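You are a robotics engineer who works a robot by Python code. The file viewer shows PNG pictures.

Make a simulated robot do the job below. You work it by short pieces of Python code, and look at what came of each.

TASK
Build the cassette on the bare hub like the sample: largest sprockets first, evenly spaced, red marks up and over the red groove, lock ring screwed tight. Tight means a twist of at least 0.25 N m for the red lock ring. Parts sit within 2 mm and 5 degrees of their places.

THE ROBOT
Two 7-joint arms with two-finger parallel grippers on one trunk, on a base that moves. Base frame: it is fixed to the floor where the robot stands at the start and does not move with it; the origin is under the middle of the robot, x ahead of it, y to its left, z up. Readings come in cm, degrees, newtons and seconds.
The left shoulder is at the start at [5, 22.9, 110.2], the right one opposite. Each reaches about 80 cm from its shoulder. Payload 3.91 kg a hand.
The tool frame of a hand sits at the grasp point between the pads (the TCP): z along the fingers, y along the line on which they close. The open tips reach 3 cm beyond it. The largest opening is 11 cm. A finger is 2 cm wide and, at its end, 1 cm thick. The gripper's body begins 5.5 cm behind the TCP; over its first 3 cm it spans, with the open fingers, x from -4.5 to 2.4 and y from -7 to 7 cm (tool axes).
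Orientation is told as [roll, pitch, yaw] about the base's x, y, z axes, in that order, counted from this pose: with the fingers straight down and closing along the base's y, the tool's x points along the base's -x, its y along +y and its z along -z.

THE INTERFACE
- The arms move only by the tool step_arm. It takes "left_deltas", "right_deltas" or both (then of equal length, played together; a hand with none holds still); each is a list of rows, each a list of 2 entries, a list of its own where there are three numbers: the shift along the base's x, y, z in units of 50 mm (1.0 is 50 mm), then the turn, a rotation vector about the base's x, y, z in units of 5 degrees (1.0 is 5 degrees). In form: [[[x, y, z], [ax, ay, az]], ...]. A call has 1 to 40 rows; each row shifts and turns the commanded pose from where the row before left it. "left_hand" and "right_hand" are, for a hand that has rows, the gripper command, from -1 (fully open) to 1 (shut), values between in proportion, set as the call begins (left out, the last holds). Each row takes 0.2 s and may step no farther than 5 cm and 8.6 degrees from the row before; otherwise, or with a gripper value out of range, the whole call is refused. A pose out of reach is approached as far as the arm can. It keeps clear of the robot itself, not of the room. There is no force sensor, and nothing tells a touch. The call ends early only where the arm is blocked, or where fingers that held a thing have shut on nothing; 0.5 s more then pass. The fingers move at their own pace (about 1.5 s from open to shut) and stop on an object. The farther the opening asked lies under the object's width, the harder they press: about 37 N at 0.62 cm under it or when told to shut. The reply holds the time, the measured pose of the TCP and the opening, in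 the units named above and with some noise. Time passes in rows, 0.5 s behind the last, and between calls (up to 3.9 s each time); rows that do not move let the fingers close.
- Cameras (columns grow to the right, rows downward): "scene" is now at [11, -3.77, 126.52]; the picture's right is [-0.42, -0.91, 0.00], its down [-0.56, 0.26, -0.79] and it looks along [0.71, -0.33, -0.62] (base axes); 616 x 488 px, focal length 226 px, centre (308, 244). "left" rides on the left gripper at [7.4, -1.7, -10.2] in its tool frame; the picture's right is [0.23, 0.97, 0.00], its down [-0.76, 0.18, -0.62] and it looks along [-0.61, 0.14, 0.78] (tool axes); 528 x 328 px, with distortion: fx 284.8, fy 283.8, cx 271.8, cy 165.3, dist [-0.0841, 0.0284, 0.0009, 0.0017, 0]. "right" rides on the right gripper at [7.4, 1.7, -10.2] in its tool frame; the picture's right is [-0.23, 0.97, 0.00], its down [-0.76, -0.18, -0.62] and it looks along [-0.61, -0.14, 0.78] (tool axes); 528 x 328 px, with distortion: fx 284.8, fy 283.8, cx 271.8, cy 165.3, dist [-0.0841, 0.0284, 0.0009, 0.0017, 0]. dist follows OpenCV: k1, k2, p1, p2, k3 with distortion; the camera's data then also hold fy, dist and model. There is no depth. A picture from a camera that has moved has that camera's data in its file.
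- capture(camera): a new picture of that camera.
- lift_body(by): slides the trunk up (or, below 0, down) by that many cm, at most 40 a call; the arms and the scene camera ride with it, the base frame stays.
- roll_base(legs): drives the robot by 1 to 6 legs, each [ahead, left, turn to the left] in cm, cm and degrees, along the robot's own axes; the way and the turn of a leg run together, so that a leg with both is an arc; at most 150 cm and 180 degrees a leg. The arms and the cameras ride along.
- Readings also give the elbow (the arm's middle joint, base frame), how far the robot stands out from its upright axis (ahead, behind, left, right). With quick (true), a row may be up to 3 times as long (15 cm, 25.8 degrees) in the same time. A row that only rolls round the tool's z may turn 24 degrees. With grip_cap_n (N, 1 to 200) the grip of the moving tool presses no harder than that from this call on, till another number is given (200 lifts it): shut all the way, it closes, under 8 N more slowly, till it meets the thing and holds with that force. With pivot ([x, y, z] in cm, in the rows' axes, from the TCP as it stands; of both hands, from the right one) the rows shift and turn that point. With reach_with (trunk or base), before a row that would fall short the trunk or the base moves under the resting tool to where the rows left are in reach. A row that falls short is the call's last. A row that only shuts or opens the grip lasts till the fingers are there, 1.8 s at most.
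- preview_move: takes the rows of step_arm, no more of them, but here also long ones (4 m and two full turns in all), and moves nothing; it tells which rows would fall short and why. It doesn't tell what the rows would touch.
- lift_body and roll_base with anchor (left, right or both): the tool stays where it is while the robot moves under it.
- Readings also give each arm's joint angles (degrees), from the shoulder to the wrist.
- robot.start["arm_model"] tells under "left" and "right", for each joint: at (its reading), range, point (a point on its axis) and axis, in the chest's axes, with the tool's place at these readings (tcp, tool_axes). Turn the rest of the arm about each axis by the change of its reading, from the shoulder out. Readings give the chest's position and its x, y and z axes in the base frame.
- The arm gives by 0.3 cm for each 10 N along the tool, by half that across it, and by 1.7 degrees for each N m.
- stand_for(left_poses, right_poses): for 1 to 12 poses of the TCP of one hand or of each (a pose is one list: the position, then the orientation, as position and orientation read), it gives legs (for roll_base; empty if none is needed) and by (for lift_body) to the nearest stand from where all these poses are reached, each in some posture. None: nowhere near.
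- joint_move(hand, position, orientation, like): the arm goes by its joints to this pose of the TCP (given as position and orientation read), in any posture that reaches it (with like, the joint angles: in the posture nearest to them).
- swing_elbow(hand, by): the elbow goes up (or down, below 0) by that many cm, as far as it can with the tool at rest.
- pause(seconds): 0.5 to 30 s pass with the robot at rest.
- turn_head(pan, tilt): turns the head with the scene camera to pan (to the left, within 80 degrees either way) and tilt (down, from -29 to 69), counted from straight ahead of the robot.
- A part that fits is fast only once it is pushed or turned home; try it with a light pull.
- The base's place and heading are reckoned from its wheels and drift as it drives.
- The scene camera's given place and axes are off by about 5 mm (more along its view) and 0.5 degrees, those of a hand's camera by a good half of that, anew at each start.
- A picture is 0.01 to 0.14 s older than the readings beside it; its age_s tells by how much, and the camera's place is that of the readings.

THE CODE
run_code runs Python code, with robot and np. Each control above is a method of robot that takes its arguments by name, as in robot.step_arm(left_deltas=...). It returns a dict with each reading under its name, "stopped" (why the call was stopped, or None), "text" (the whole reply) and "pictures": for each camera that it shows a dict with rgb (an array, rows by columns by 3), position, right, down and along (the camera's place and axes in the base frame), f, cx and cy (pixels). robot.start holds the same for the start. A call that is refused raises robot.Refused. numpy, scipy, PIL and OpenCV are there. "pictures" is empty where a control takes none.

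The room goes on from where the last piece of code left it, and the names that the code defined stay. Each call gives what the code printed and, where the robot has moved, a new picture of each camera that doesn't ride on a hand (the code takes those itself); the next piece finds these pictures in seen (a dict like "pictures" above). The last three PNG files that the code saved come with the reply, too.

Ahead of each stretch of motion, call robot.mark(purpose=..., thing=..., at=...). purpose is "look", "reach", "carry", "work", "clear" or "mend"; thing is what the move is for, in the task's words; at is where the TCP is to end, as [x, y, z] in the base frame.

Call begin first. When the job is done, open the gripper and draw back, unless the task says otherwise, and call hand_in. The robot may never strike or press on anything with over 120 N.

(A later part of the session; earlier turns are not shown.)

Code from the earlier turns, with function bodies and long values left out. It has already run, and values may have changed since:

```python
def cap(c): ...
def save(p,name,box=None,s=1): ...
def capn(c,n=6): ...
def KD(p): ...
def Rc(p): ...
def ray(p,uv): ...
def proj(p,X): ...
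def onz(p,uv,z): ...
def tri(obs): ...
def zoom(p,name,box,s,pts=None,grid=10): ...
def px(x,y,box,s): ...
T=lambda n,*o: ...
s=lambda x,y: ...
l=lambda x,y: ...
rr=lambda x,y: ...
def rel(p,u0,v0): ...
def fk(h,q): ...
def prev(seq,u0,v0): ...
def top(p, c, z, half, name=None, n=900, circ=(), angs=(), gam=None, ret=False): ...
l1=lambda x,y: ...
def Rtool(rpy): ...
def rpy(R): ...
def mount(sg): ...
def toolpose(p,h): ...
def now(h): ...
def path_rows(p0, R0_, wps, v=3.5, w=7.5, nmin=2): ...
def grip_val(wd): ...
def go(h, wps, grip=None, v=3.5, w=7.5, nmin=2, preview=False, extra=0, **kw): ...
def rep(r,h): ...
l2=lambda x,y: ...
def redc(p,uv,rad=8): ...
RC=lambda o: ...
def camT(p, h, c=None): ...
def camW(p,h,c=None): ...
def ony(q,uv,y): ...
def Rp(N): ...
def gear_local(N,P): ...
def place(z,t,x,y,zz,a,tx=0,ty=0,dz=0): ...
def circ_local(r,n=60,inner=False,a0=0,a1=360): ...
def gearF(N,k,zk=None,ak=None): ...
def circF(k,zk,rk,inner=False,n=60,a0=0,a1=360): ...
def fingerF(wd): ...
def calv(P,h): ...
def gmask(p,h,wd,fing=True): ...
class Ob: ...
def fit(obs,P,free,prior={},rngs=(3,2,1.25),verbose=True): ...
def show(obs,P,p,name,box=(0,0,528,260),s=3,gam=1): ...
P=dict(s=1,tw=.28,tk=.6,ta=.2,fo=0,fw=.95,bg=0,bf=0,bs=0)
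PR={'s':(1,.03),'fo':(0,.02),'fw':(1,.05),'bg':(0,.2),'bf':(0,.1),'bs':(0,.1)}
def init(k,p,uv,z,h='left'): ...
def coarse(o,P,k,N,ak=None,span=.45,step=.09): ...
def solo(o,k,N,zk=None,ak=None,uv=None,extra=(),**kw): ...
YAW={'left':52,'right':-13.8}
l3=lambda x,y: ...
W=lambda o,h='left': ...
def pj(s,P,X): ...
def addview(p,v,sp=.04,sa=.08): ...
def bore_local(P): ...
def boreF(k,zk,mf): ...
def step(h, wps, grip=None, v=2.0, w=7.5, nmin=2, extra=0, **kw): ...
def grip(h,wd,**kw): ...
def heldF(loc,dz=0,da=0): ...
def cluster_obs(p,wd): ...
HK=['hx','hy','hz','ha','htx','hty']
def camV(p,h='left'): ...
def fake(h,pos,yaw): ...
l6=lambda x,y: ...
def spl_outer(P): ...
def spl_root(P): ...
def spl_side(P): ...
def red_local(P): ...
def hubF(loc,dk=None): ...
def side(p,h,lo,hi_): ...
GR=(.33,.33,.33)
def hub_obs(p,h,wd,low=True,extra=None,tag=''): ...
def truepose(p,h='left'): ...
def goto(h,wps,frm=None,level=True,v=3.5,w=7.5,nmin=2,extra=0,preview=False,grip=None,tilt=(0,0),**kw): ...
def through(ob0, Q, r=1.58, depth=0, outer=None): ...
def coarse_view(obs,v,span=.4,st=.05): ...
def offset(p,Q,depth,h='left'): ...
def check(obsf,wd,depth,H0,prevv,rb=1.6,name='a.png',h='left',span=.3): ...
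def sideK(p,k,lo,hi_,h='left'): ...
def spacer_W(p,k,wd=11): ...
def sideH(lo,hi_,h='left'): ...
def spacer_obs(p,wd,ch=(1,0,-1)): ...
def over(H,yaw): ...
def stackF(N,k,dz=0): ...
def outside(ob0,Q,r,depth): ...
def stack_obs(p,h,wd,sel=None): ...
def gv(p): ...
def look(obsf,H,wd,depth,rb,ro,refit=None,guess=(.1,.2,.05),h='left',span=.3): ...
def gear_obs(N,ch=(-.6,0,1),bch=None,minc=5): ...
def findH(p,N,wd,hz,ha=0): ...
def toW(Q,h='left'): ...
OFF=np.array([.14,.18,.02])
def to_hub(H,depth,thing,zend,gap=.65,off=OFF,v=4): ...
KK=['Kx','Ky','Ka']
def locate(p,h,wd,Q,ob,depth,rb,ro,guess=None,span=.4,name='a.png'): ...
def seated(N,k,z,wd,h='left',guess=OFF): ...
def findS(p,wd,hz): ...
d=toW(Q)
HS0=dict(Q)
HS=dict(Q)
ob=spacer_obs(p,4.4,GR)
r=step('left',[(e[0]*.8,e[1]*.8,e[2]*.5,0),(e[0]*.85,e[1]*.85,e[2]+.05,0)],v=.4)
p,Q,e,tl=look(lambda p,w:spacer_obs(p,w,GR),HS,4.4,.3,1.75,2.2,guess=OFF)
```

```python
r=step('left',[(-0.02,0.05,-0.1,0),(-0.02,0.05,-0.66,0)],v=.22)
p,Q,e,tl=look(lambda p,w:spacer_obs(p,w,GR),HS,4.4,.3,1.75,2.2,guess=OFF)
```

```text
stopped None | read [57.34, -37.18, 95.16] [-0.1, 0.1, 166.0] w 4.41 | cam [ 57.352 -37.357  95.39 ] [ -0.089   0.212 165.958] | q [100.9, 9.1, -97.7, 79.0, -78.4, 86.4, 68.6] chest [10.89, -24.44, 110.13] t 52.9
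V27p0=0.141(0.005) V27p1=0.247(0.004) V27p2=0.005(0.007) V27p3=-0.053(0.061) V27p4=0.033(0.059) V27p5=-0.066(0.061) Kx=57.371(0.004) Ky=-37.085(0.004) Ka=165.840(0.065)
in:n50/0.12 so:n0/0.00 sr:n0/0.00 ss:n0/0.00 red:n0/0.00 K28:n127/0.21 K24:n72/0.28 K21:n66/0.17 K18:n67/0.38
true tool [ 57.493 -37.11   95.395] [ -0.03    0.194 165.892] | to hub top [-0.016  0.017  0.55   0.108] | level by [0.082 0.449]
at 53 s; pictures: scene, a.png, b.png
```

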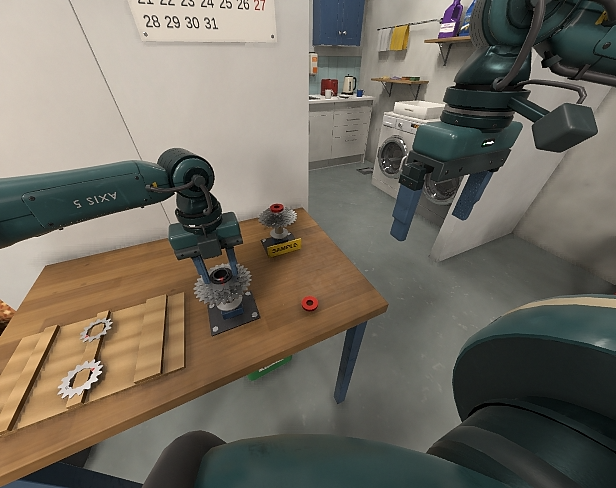

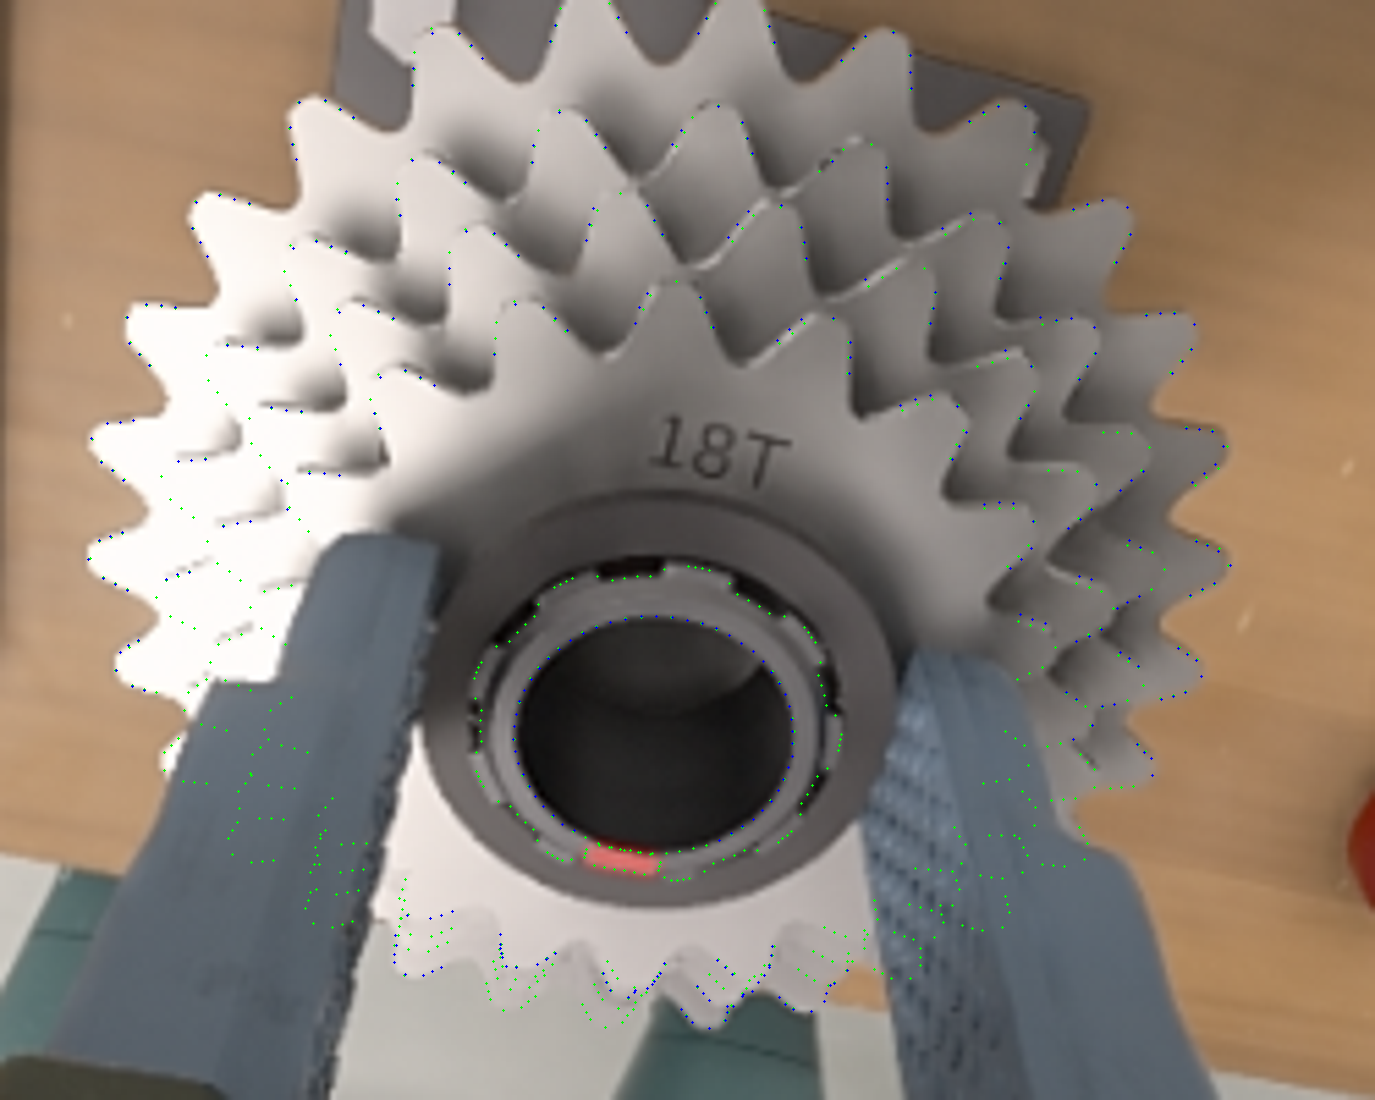

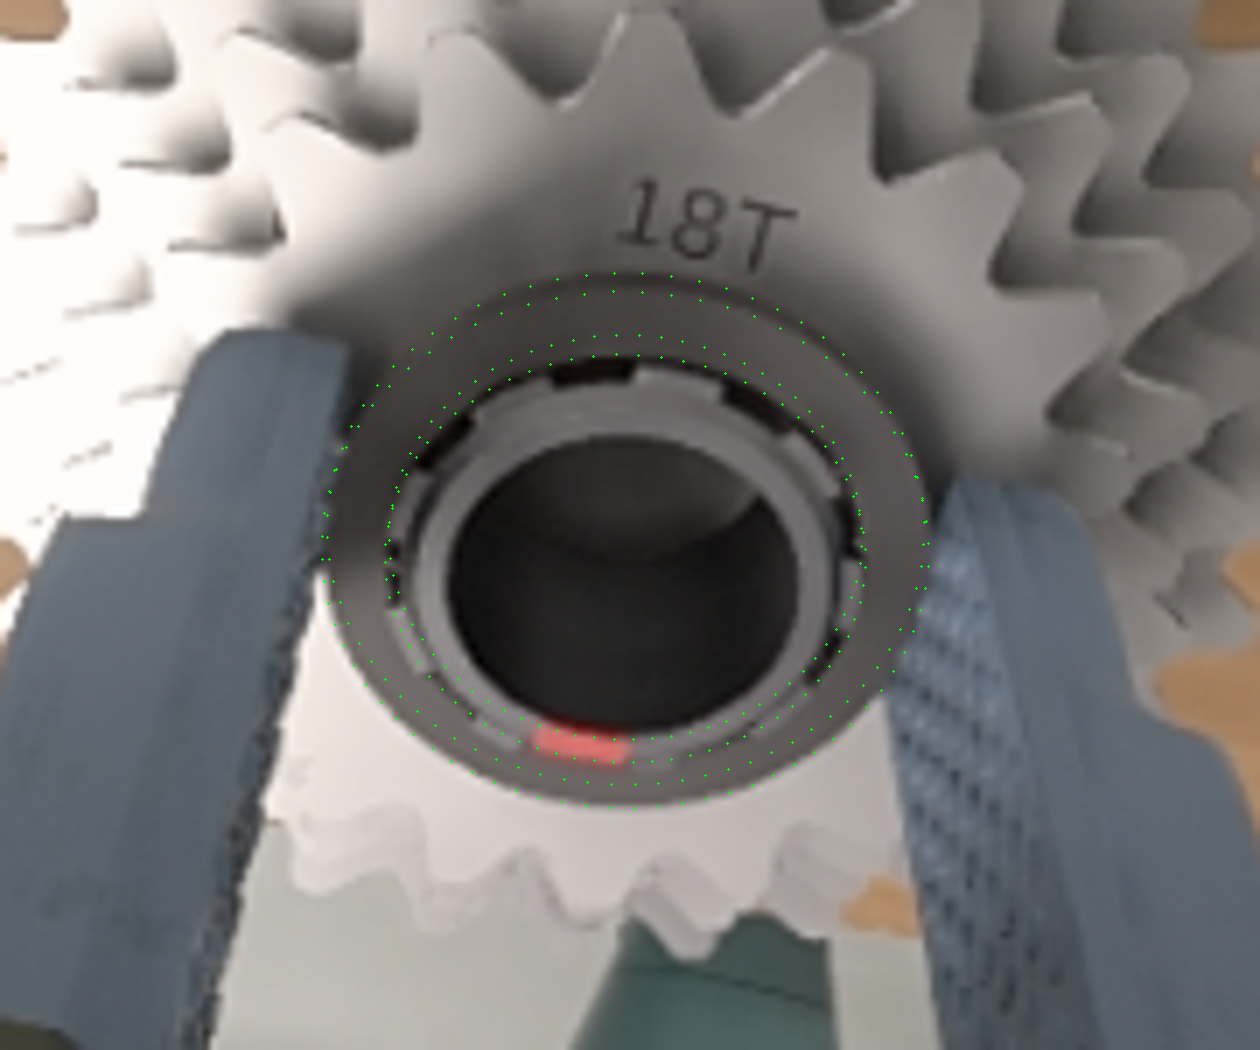

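```python
robot.mark(purpose='clear',thing='second spacer',at=[57.5,-37.1,98.5])
r=grip('left',7.7)
p=capn('left');Hh,ks=locate(p,'left',7.7,None,None,0,3,0,OFF,.3,None)
P.update(Nx=P['Hx'],Ny=P['Hy'],Nz=92.55,bs=0)
so_=spacer_W(p,'N',7.7)[:2]
for o in so_:o.im=p['rgb'].mean(2);o.bias='bs'
so_[0].sel=sideK(p,'N',-.7,.1);so_[1].sel=sideK(p,'N',.45,1)
fit(so_,P,['Nx','Ny','Nz','bs'],{'Nx':(P['Hx'],.02),'bs':(0,.3)},rngs=(3,1.25));show(Hh+so_,P,p,'a.png',(180,40,360,190),7,.8)
```

```text
stopped None | read [57.25, -37.2, 95.1] [-0.1, 0.2, 166.0] w 7.74 | cam [ 57.244 -37.307  95.131] [ -0.068   0.287 165.988] | q [100.9, 9.2, -97.8, 79.4, -78.5, 86.2, 68.9] chest [10.87, -24.45, 110.12] t 53.7
V28p0=0.104(0.005) V28p1=0.191(0.004) V28p2=0.143(0.008) V28p3=0.157(0.072) V28p4=-0.121(0.060) V28p5=0.212(0.064) Kx=57.389(0.004) Ky=-37.071(0.004) Ka=166.162(0.068)
in:n60/0.11 so:n0/0.00 sr:n4/0.61 ss:n1/1.96 red:n18/0.10 K28:n123/0.21 K24:n67/0.33 K21:n66/0.50 K18:n88/0.69
Nx=57.365(0.019) Ny=-37.064(0.005) Nz=92.600(0.035) bs=0.355(0.123)
Nof:n14/0.25 Non:n16/0.27
at 54 s; pictures: scene, a.png
```

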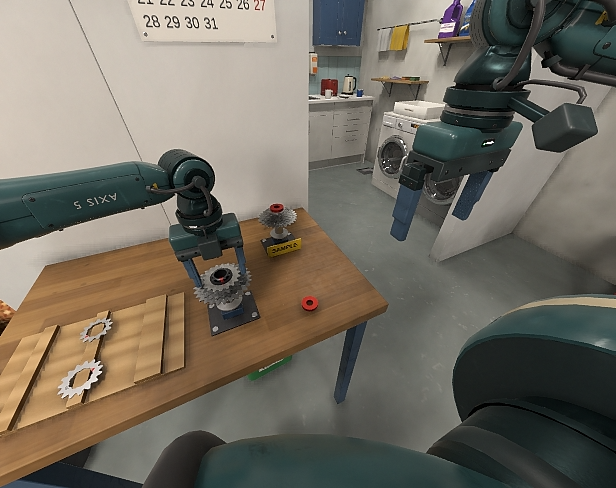

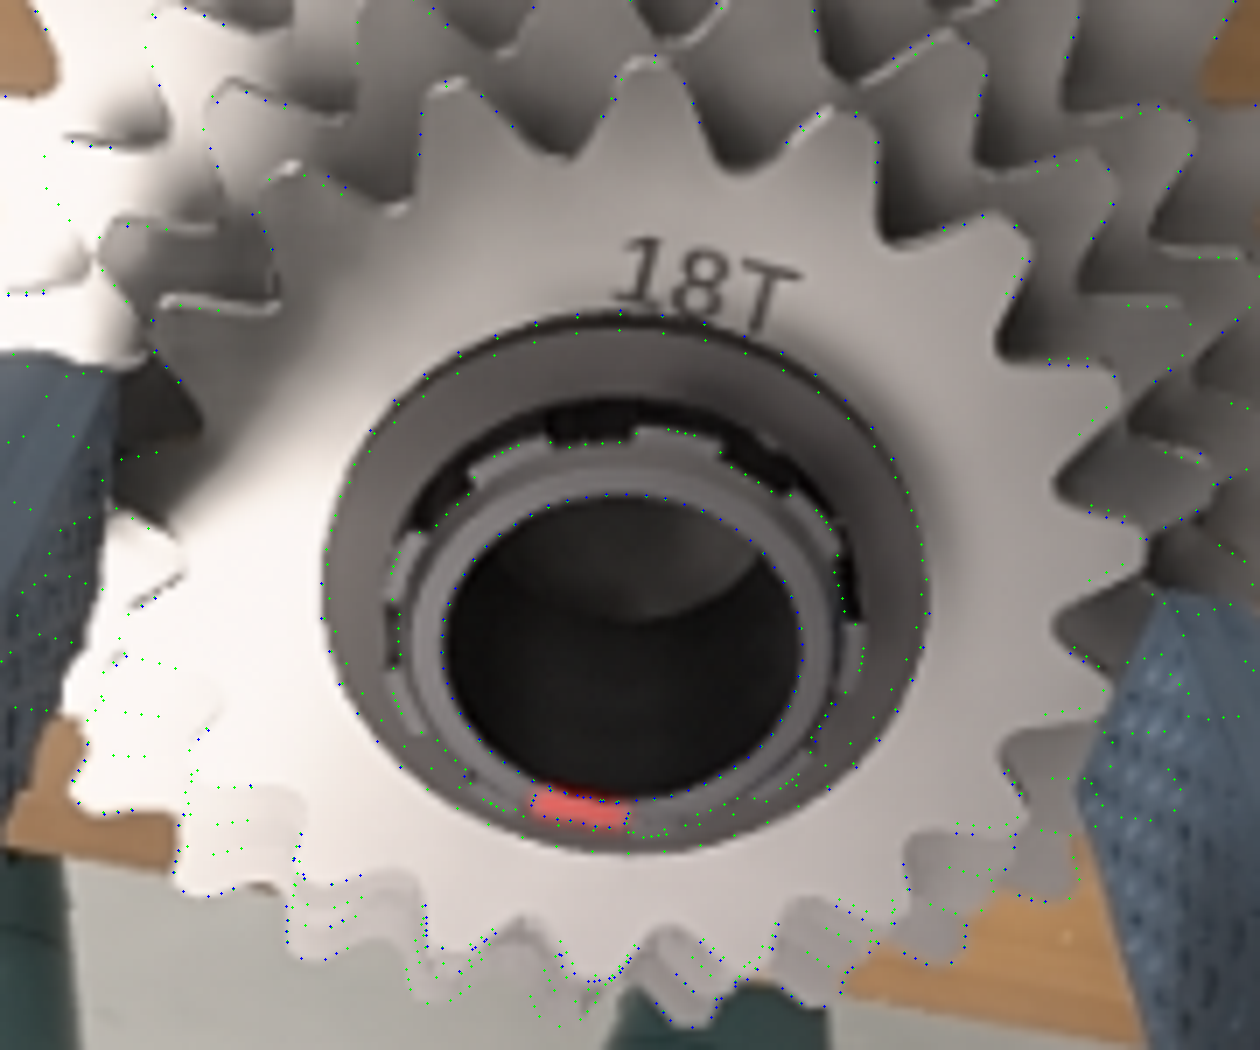

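```python
PR.update(Mx=(P['Hx'],.025),My=(P['Hy'],.025),Ma=(P['Ha'],.5));KK+=['Mx','My','Ma']
fit(Hh,P,ks+KK,PR,rngs=(1.5,1.25))
robot.mark(purpose='reach',thing='15T sprocket',at=[60.07,-9.3,84.7])
t,R=toolpose(p,'left')
r=goto('left',[(t[0],t[1],97.5,166),(57.9,-31,98.3,175),(59.7,-13,92,201),(60.07,-9.25,87.0,206.2)],level=False,v=4.2)
p=capn('left');Q,ob=findH(p,15,7.74,-4.95,78)
```

```text
V28p0=0.096(0.005) V28p1=0.189(0.004) V28p2=0.131(0.008) V28p3=0.177(0.074) V28p4=-0.047(0.057) V28p5=0.039(0.093) Kx=57.380(0.004) Ky=-37.073(0.004) Ka=165.992(0.097) Mx=57.337(0.006) My=-37.040(0.005) Ma=165.494(0.112)
in:n60/0.09 so:n1/2.00 sr:n4/0.63 ss:n1/1.96 red:n18/0.12 K28:n123/0.18 K24:n67/0.37 K21:n65/0.45 K18:n93/0.47
stopped None | read [60.14, -9.14, 87.13] [0.1, -0.2, -153.9] w 7.74 | cam [60.08  -9.108 87.225] [   0.223   -0.063 -153.819] | q [99.6, 56.4, -109.6, 107.0, -88.1, 77.2, 89.4] chest [10.87, -24.44, 110.08] t 56.2
hx=0.165(0.007) hy=0.036(0.003) hz=-5.230(0.015) ha=78.069(0.045)
g15:n105/0.19 bore:n42/0.29
at 56 s; pictures: scene, a.png
```

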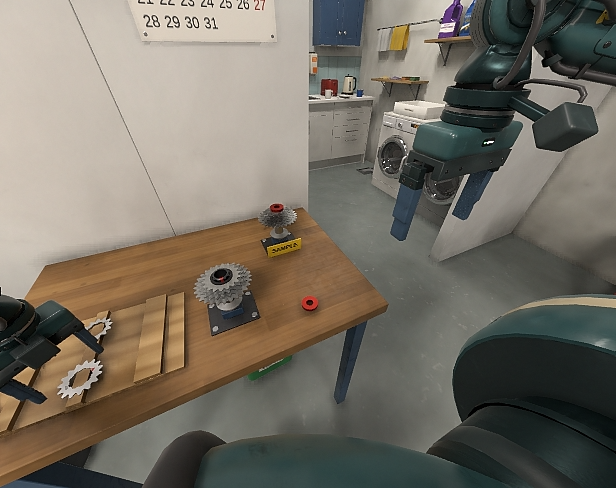

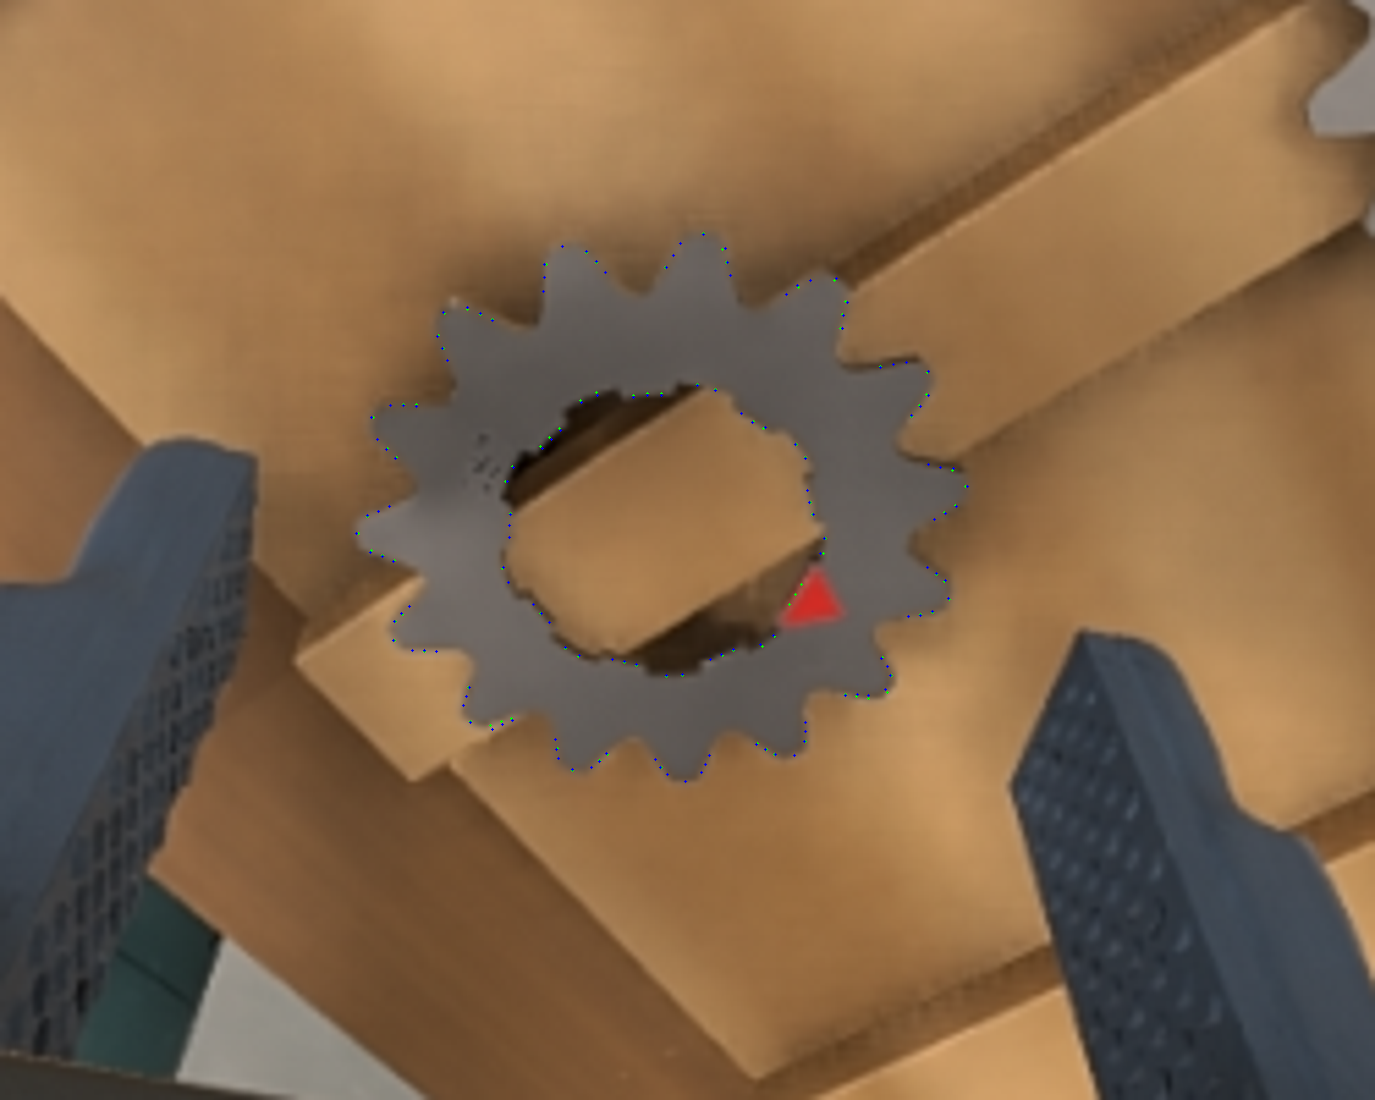

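```python
d=toW(Q)*.85
r=step('left',[(d[0]*.85,d[1]*.85,-1.5,0),(d[0],d[1],Q['hz']+2.63,0)],v=1.0)
p=capn('left');Q,ob=findH(p,15,7.74,-2.63,78)
if -2.76<Q['hz']<-2.45 and abs(Q['hx'])<.25 and abs(Q['hy'])<.2:
    r=grip('left',0,grip_cap_n=35);wd=r['left_grip_width'];p=capn('left');Q,ob=findH(p,15,wd,Q['hz'],78);HB=dict(Q);fit(ob,Q,HK)
```

```text
stopped None | read [60.06, -9.36, 84.52] [0.0, -0.2, -153.5] w 7.74 | cam [60.017 -9.279 84.62 ] [   0.066   -0.137 -153.333] | q [96.4, 55.6, -110.6, 106.2, -90.5, 74.3, 90.4] chest [10.87, -24.44, 110.08] t 57.3
hx=0.009(0.006) hy=-0.028(0.002) hz=-2.555(0.011) ha=77.767(0.041)
g15:n105/0.18 bore:n42/0.36
stopped None | read [60.05, -9.33, 84.52] [0.0, -0.2, -153.4] w 6.19 | cam [60.004 -9.245 84.61 ] [  -0.006   -0.156 -153.267] | q [96.4, 55.6, -110.6, 106.2, -90.5, 74.4, 90.4] chest [10.87, -24.44, 110.08] t 58.4
hx=0.044(0.007) hy=0.007(0.003) hz=-2.562(0.012) ha=74.410(0.048)
g15:n82/0.18 bore:n42/0.26
hx=0.024(0.009) hy=0.004(0.003) hz=-2.527(0.016) ha=74.354(0.056) htx=-0.339(0.162) hty=0.398(0.147)
g15:n81/0.17 bore:n42/0.28
at 58 s; pictures: scene, a.png
```

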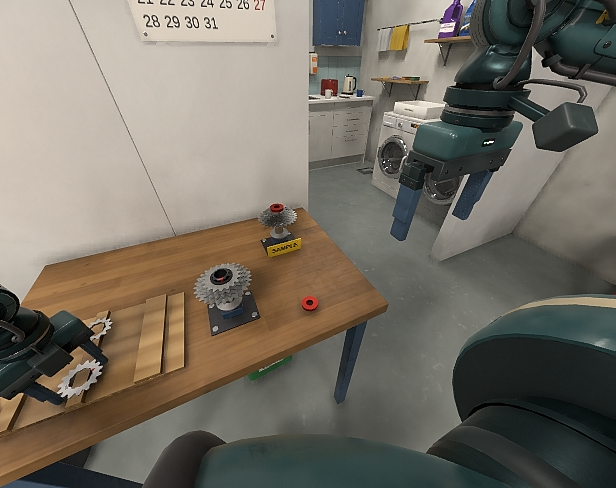

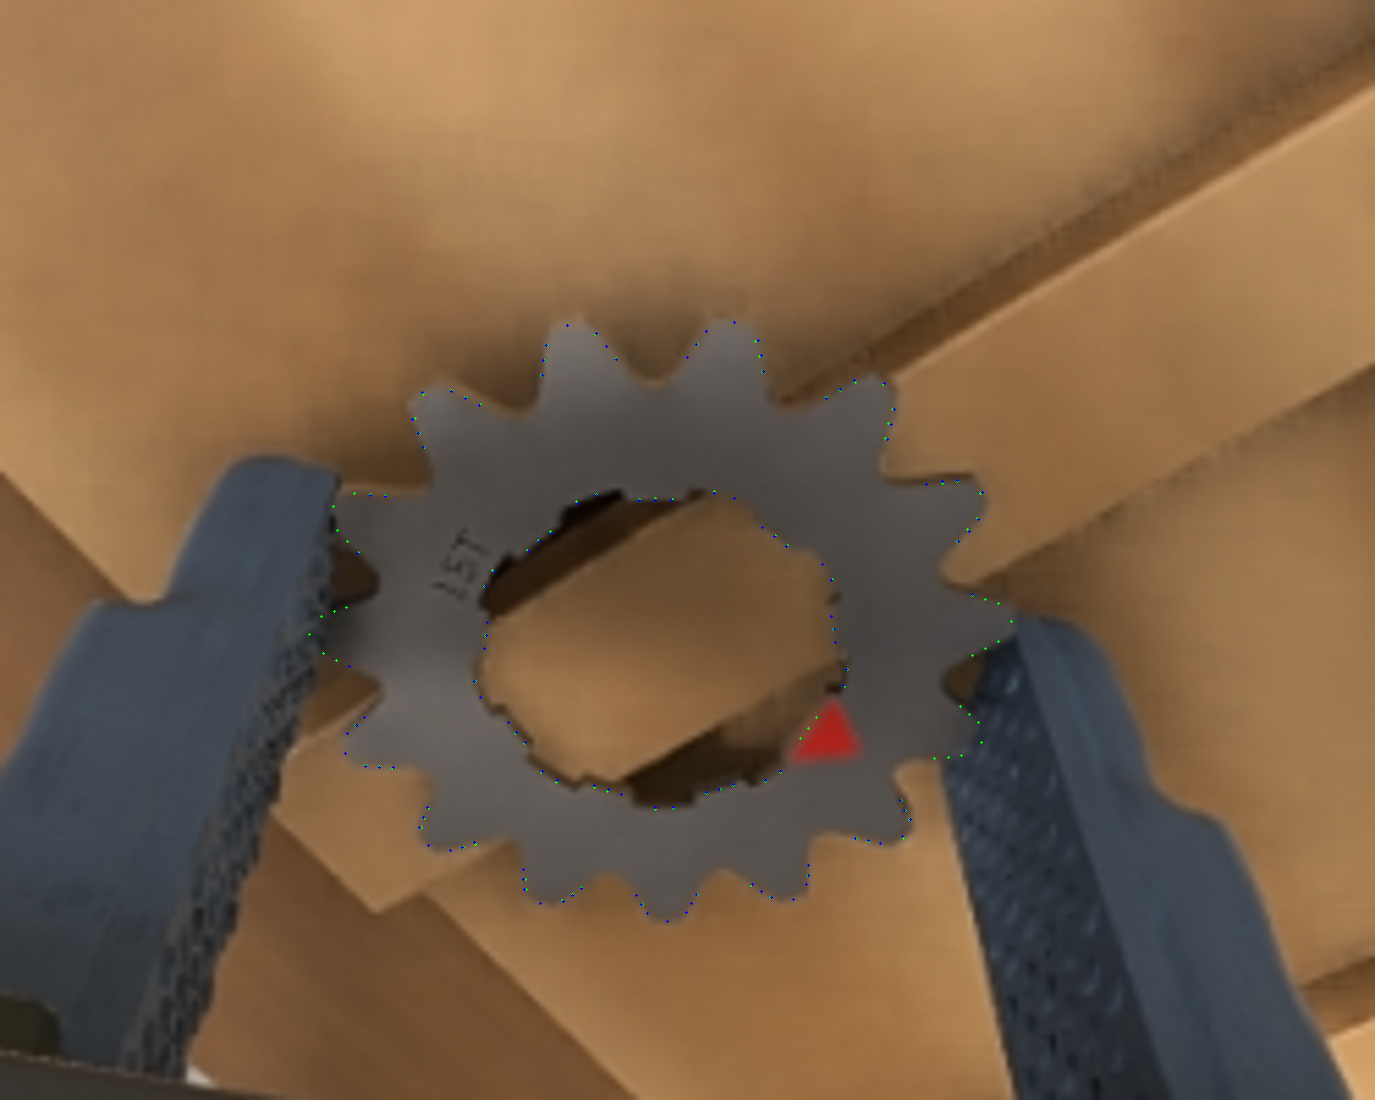

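```python
YAW['left']=206.6
def to_hub(H,depth,thing,zend,gap=.65,off=OFF,v=4):
    yaw=P['Ha']-H['ha'];yaw+=360*round((150-yaw)/360);x,y=over(H,yaw)-off[:2];z=P['Hz']+gap+depth-H['hz']-off[2]
    t,R=now('left');y0=YAW['left'];g=np.array([x,y]);m=lambda f:tuple(t[:2]+f*(g-t[:2]))
    robot.mark(purpose='carry',thing=thing,at=[float(x),float(y),zend])
    return goto('left',[(t[0],t[1],t[2]+2.2,y0),m(.2)+(95,y0+.3*(yaw-y0)),m(.84)+(98.3,y0+.87*(yaw-y0)),(x,y,z,yaw)],level=False,v=v)
r=to_hub(HB,.2,'15T sprocket',95.3,gap=.75)
p,Q,e,tl=look(gear_obs(15),HB,wd,.2,1.6,3.3,guess=OFF,span=.45)
```

```text
stopped None | read [57.34, -37.43, 96.37] [-0.1, 0.2, 91.2] w 6.19 | cam [ 57.169 -37.371  96.48 ] [-0.057  0.3   91.183] | q [100.3, 9.4, -94.8, 78.8, -79.5, 88.6, -6.1] chest [10.92, -24.45, 110.32] t 62.8
V29p0=0.223(0.005) V29p1=0.170(0.008) V29p2=0.021(0.009) V29p3=0.038(0.074) V29p4=-0.052(0.072) V29p5=-0.004(0.088) Kx=57.364(0.005) Ky=-37.092(0.004) Ka=165.999(0.094) Mx=57.371(0.014) My=-37.076(0.008) Ma=165.606(0.187)
in:n54/0.13 so:n8/0.77 sr:n8/0.18 ss:n5/0.19 red:n18/0.21 K28:n100/0.15 K24:n51/0.28 K21:n41/0.30 K18:n26/0.42
true tool [ 57.391 -37.201  96.501] [-0.11   0.262 91.178] | to hub top [-0.033  0.117 -0.588  0.358] | level by [0.26  0.116]
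at 63 s; pictures: scene, a.png, b.png
```

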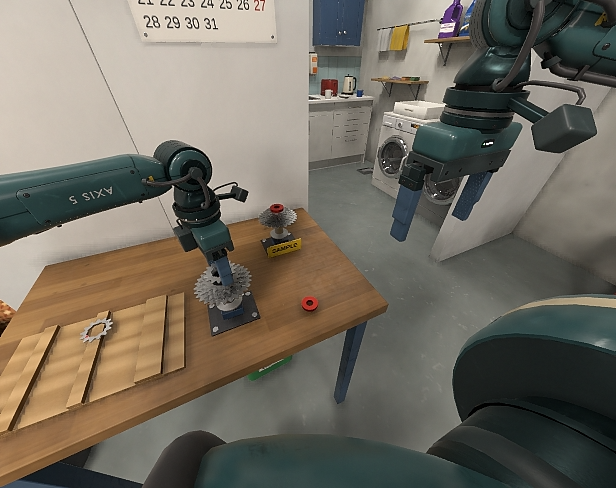

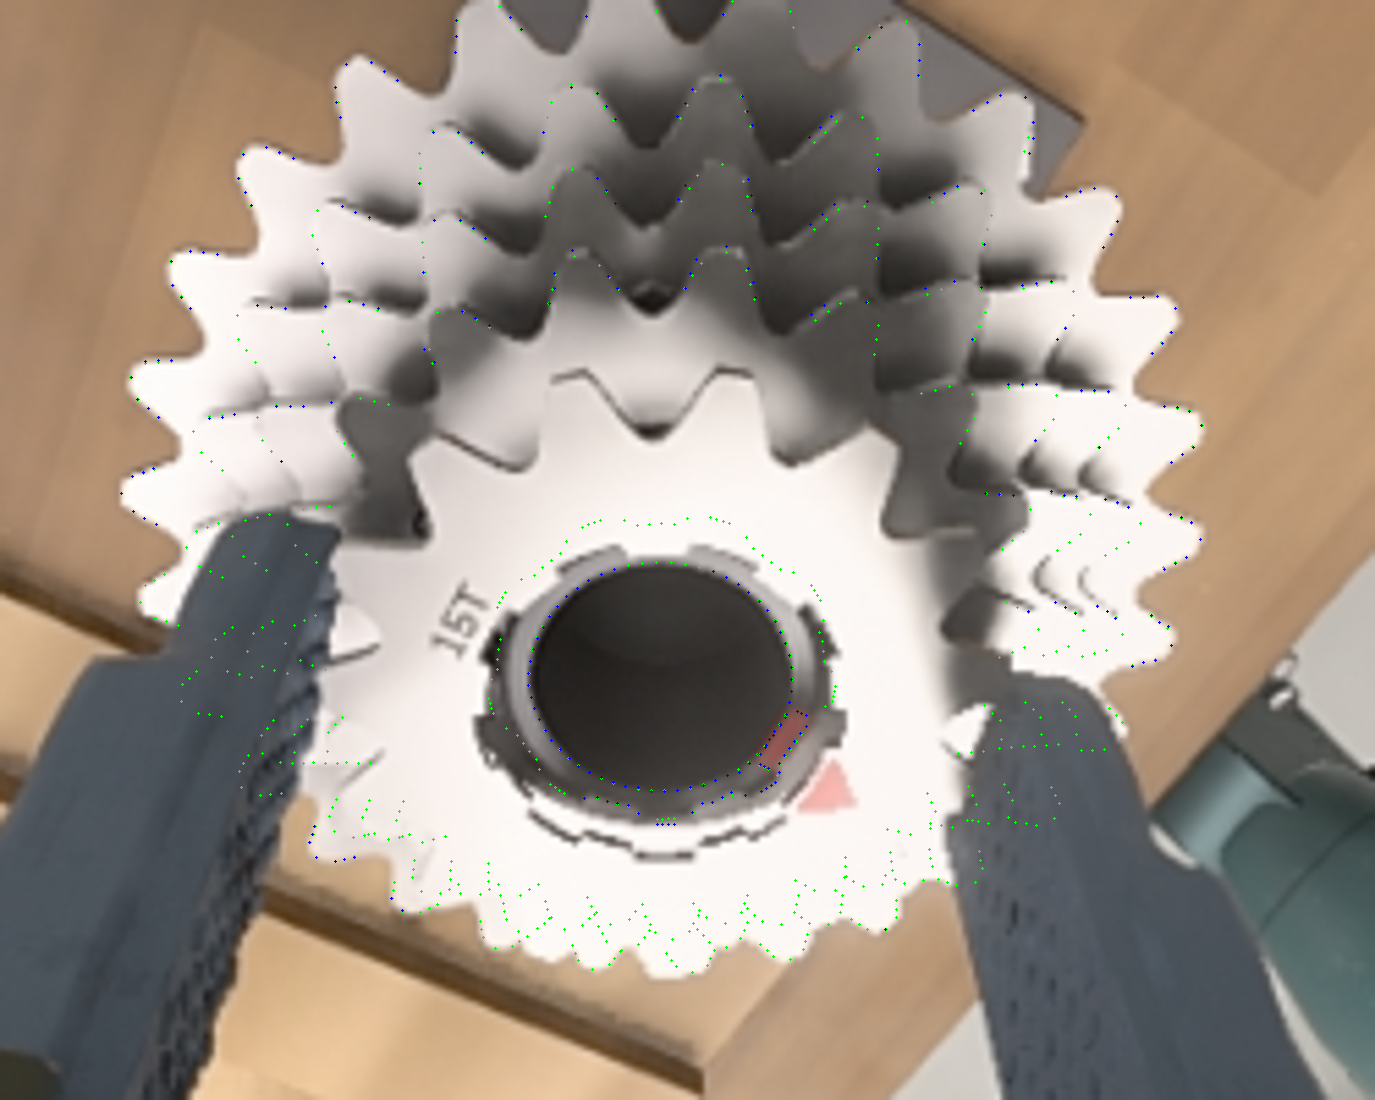

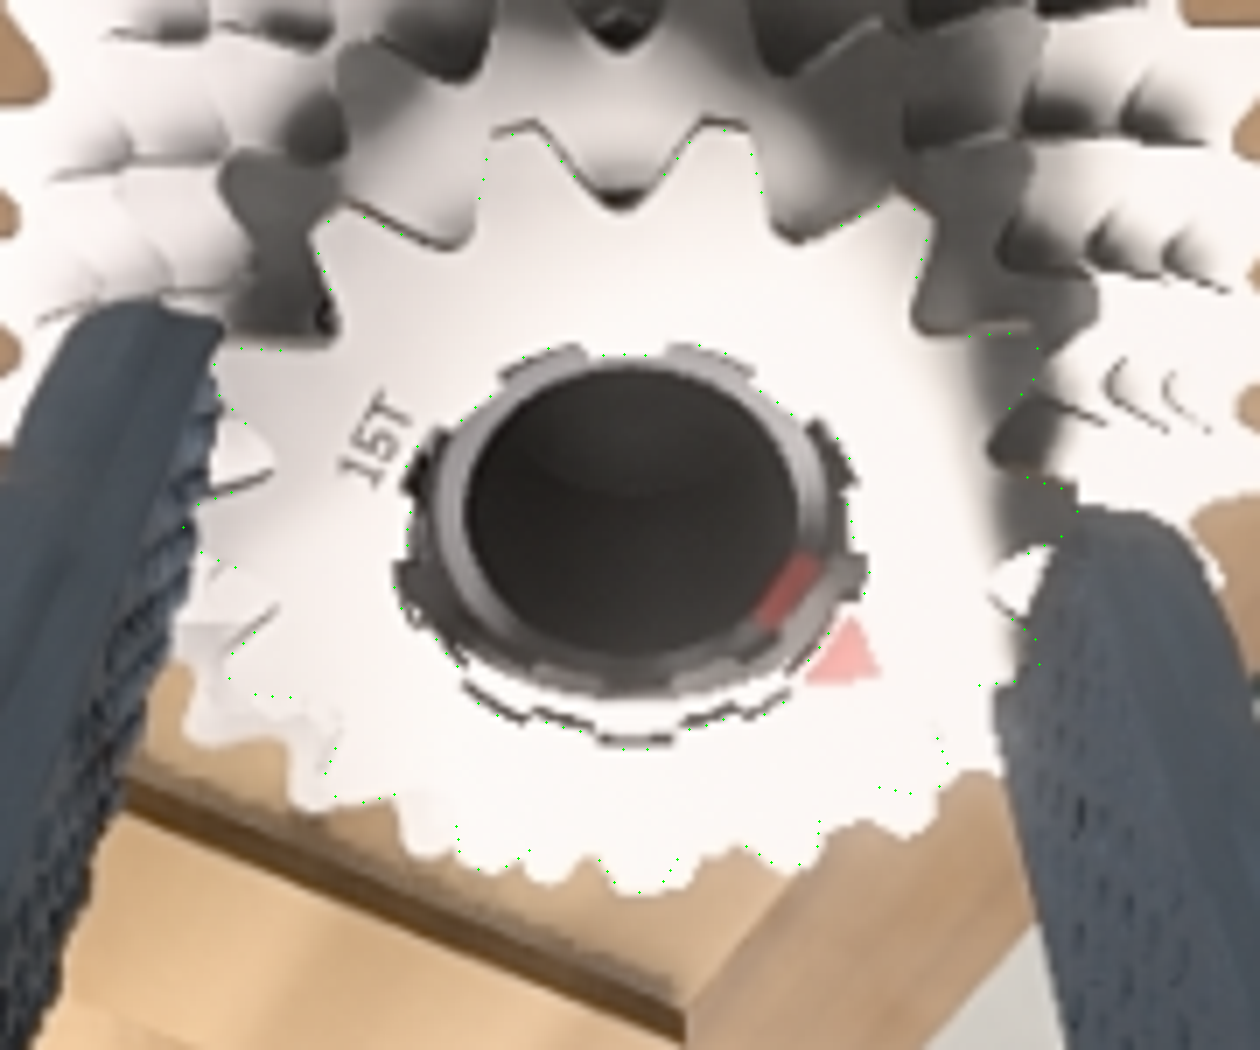

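```python
r=step('left',[(e[0]*.8,e[1]*.8,e[2]*.5,.1,0,e[3]*.8),(e[0]*.85,e[1]*.85,e[2]+.05,.15,.05,e[3]*.8)],v=.4)
p,Q,e,tl=look(gear_obs(15),HB,wd,.2,1.6,3.3,guess=OFF)
```

```text
stopped None | read [57.25, -37.27, 96.02] [0.1, -0.4, 91.2] w 6.19 | cam [ 57.195 -37.273  95.981] [-0.06  -0.251 91.205] | q [99.9, 9.0, -95.3, 78.6, -79.7, 88.7, -6.0] chest [10.92, -24.46, 110.32] t 63.6
V30p0=0.146(0.004) V30p1=0.085(0.006) V30p2=0.053(0.008) V30p3=0.030(0.065) V30p4=-0.043(0.067) V30p5=-0.046(0.094) Kx=57.363(0.004) Ky=-37.096(0.004) Ka=165.915(0.098) Mx=57.330(0.016) My=-37.119(0.008) Ma=166.549(0.224)
in:n60/0.13 so:n0/0.00 sr:n3/0.63 ss:n0/0.00 red:n18/0.17 K28:n111/0.17 K24:n59/0.19 K21:n47/0.19 K18:n28/0.33
true tool [ 57.34  -37.188  96.033] [-0.103 -0.281 91.159] | to hub top [ 0.019  0.078 -0.12   0.379] | level by [-0.283  0.097]
at 64 s; pictures: scene, a.png, b.png
```

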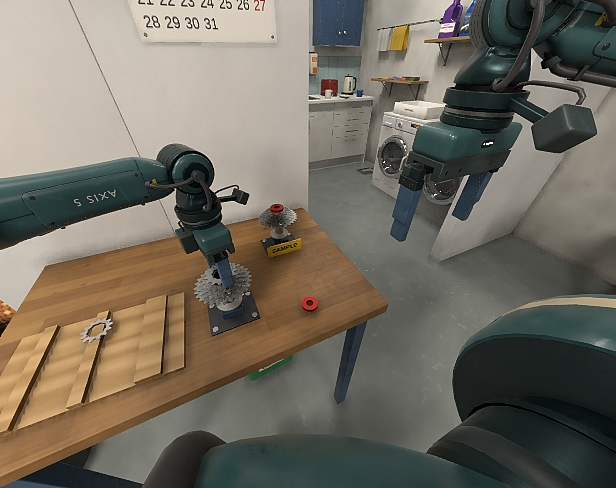

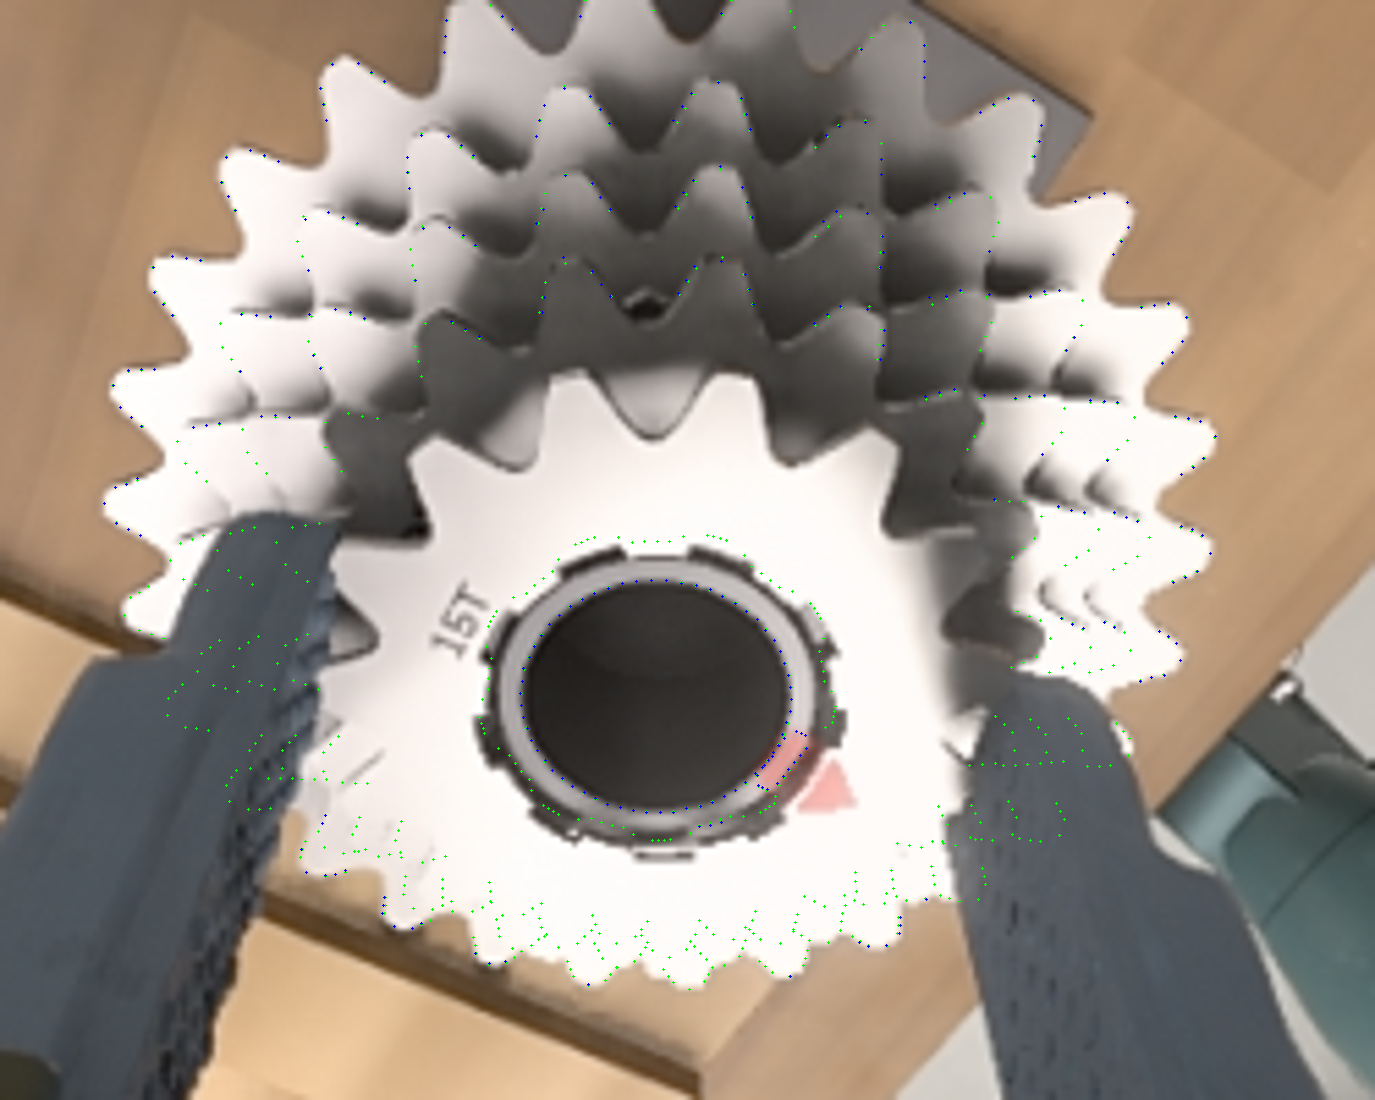

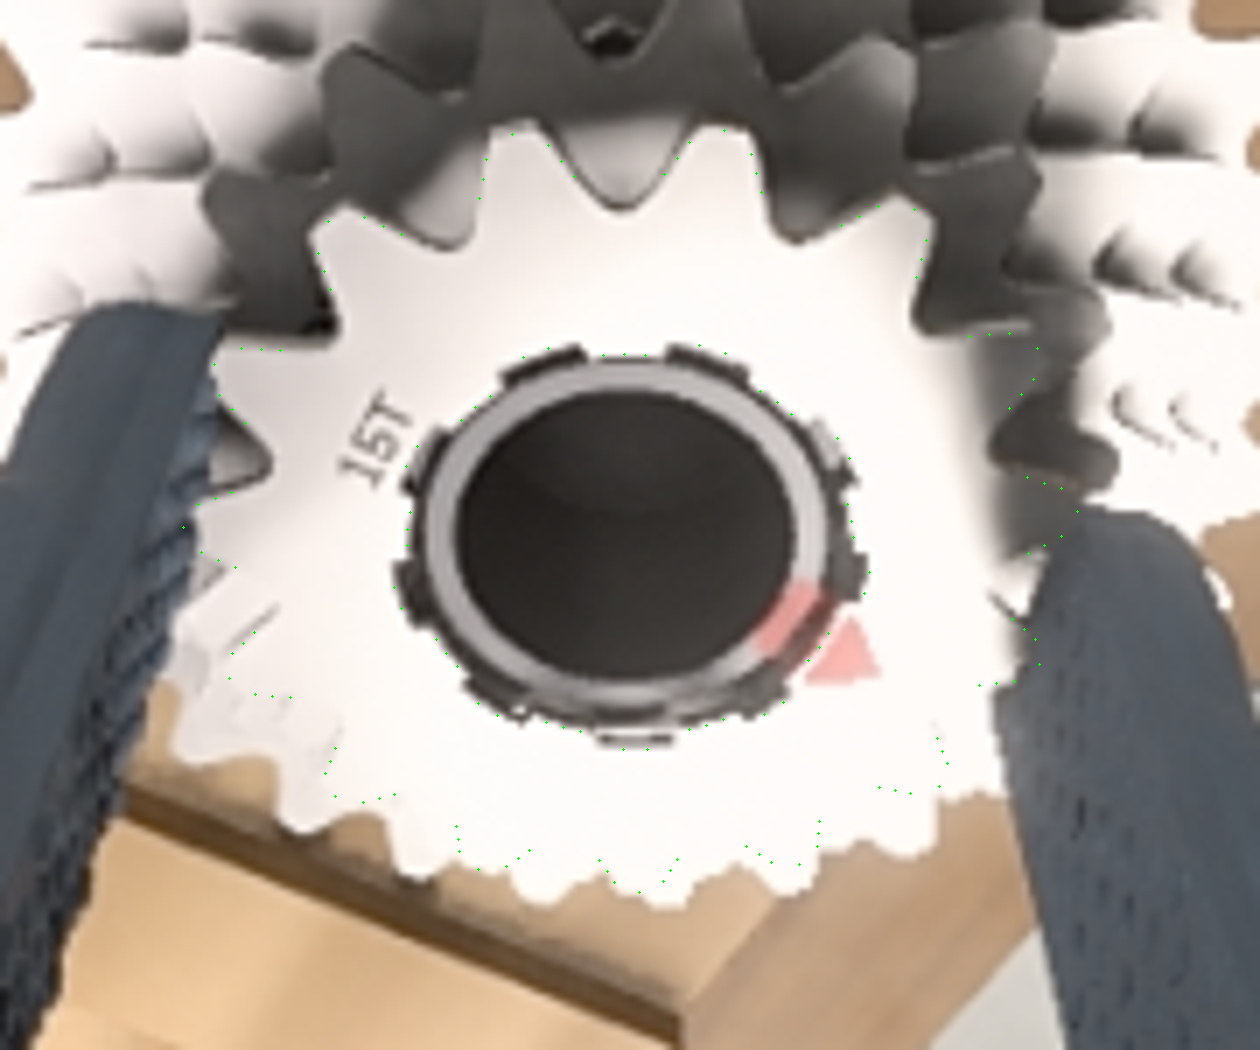

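```python
r=step('left',[(0.015,0.07,-0.15,.25),(0.015,0.07,-0.7,.25)],v=.22)
p,Q,e,tl=look(gear_obs(15),HB,wd,.2,1.6,3.3,guess=OFF)
```

```text
stopped None | read [57.23, -37.25, 95.28] [-0.2, -0.3, 91.7] w 6.19 | cam [ 57.248 -37.196  95.278] [-0.225 -0.267 91.716] | q [99.4, 9.4, -95.7, 79.3, -80.3, 88.0, -5.2] chest [10.94, -24.47, 110.32] t 64.9
V31p0=0.086(0.004) V31p1=0.117(0.005) V31p2=0.073(0.008) V31p3=-0.077(0.057) V31p4=-0.050(0.061) V31p5=0.008(0.096) Kx=57.363(0.004) Ky=-37.101(0.005) Ka=166.036(0.099) Mx=57.363(0.010) My=-37.090(0.007) Ma=165.713(0.173)
in:n40/0.12 so:n0/0.00 sr:n0/0.00 ss:n0/0.00 red:n4/0.13 K28:n135/0.18 K24:n73/0.38 K21:n54/0.15 K18:n37/0.24
true tool [ 57.334 -37.08   95.35 ] [-0.273 -0.188 91.724] | to hub top [ 0.018 -0.026  0.563 -0.186] | level by [-0.196  0.267]
at 65 s; pictures: scene, a.png, b.png
```

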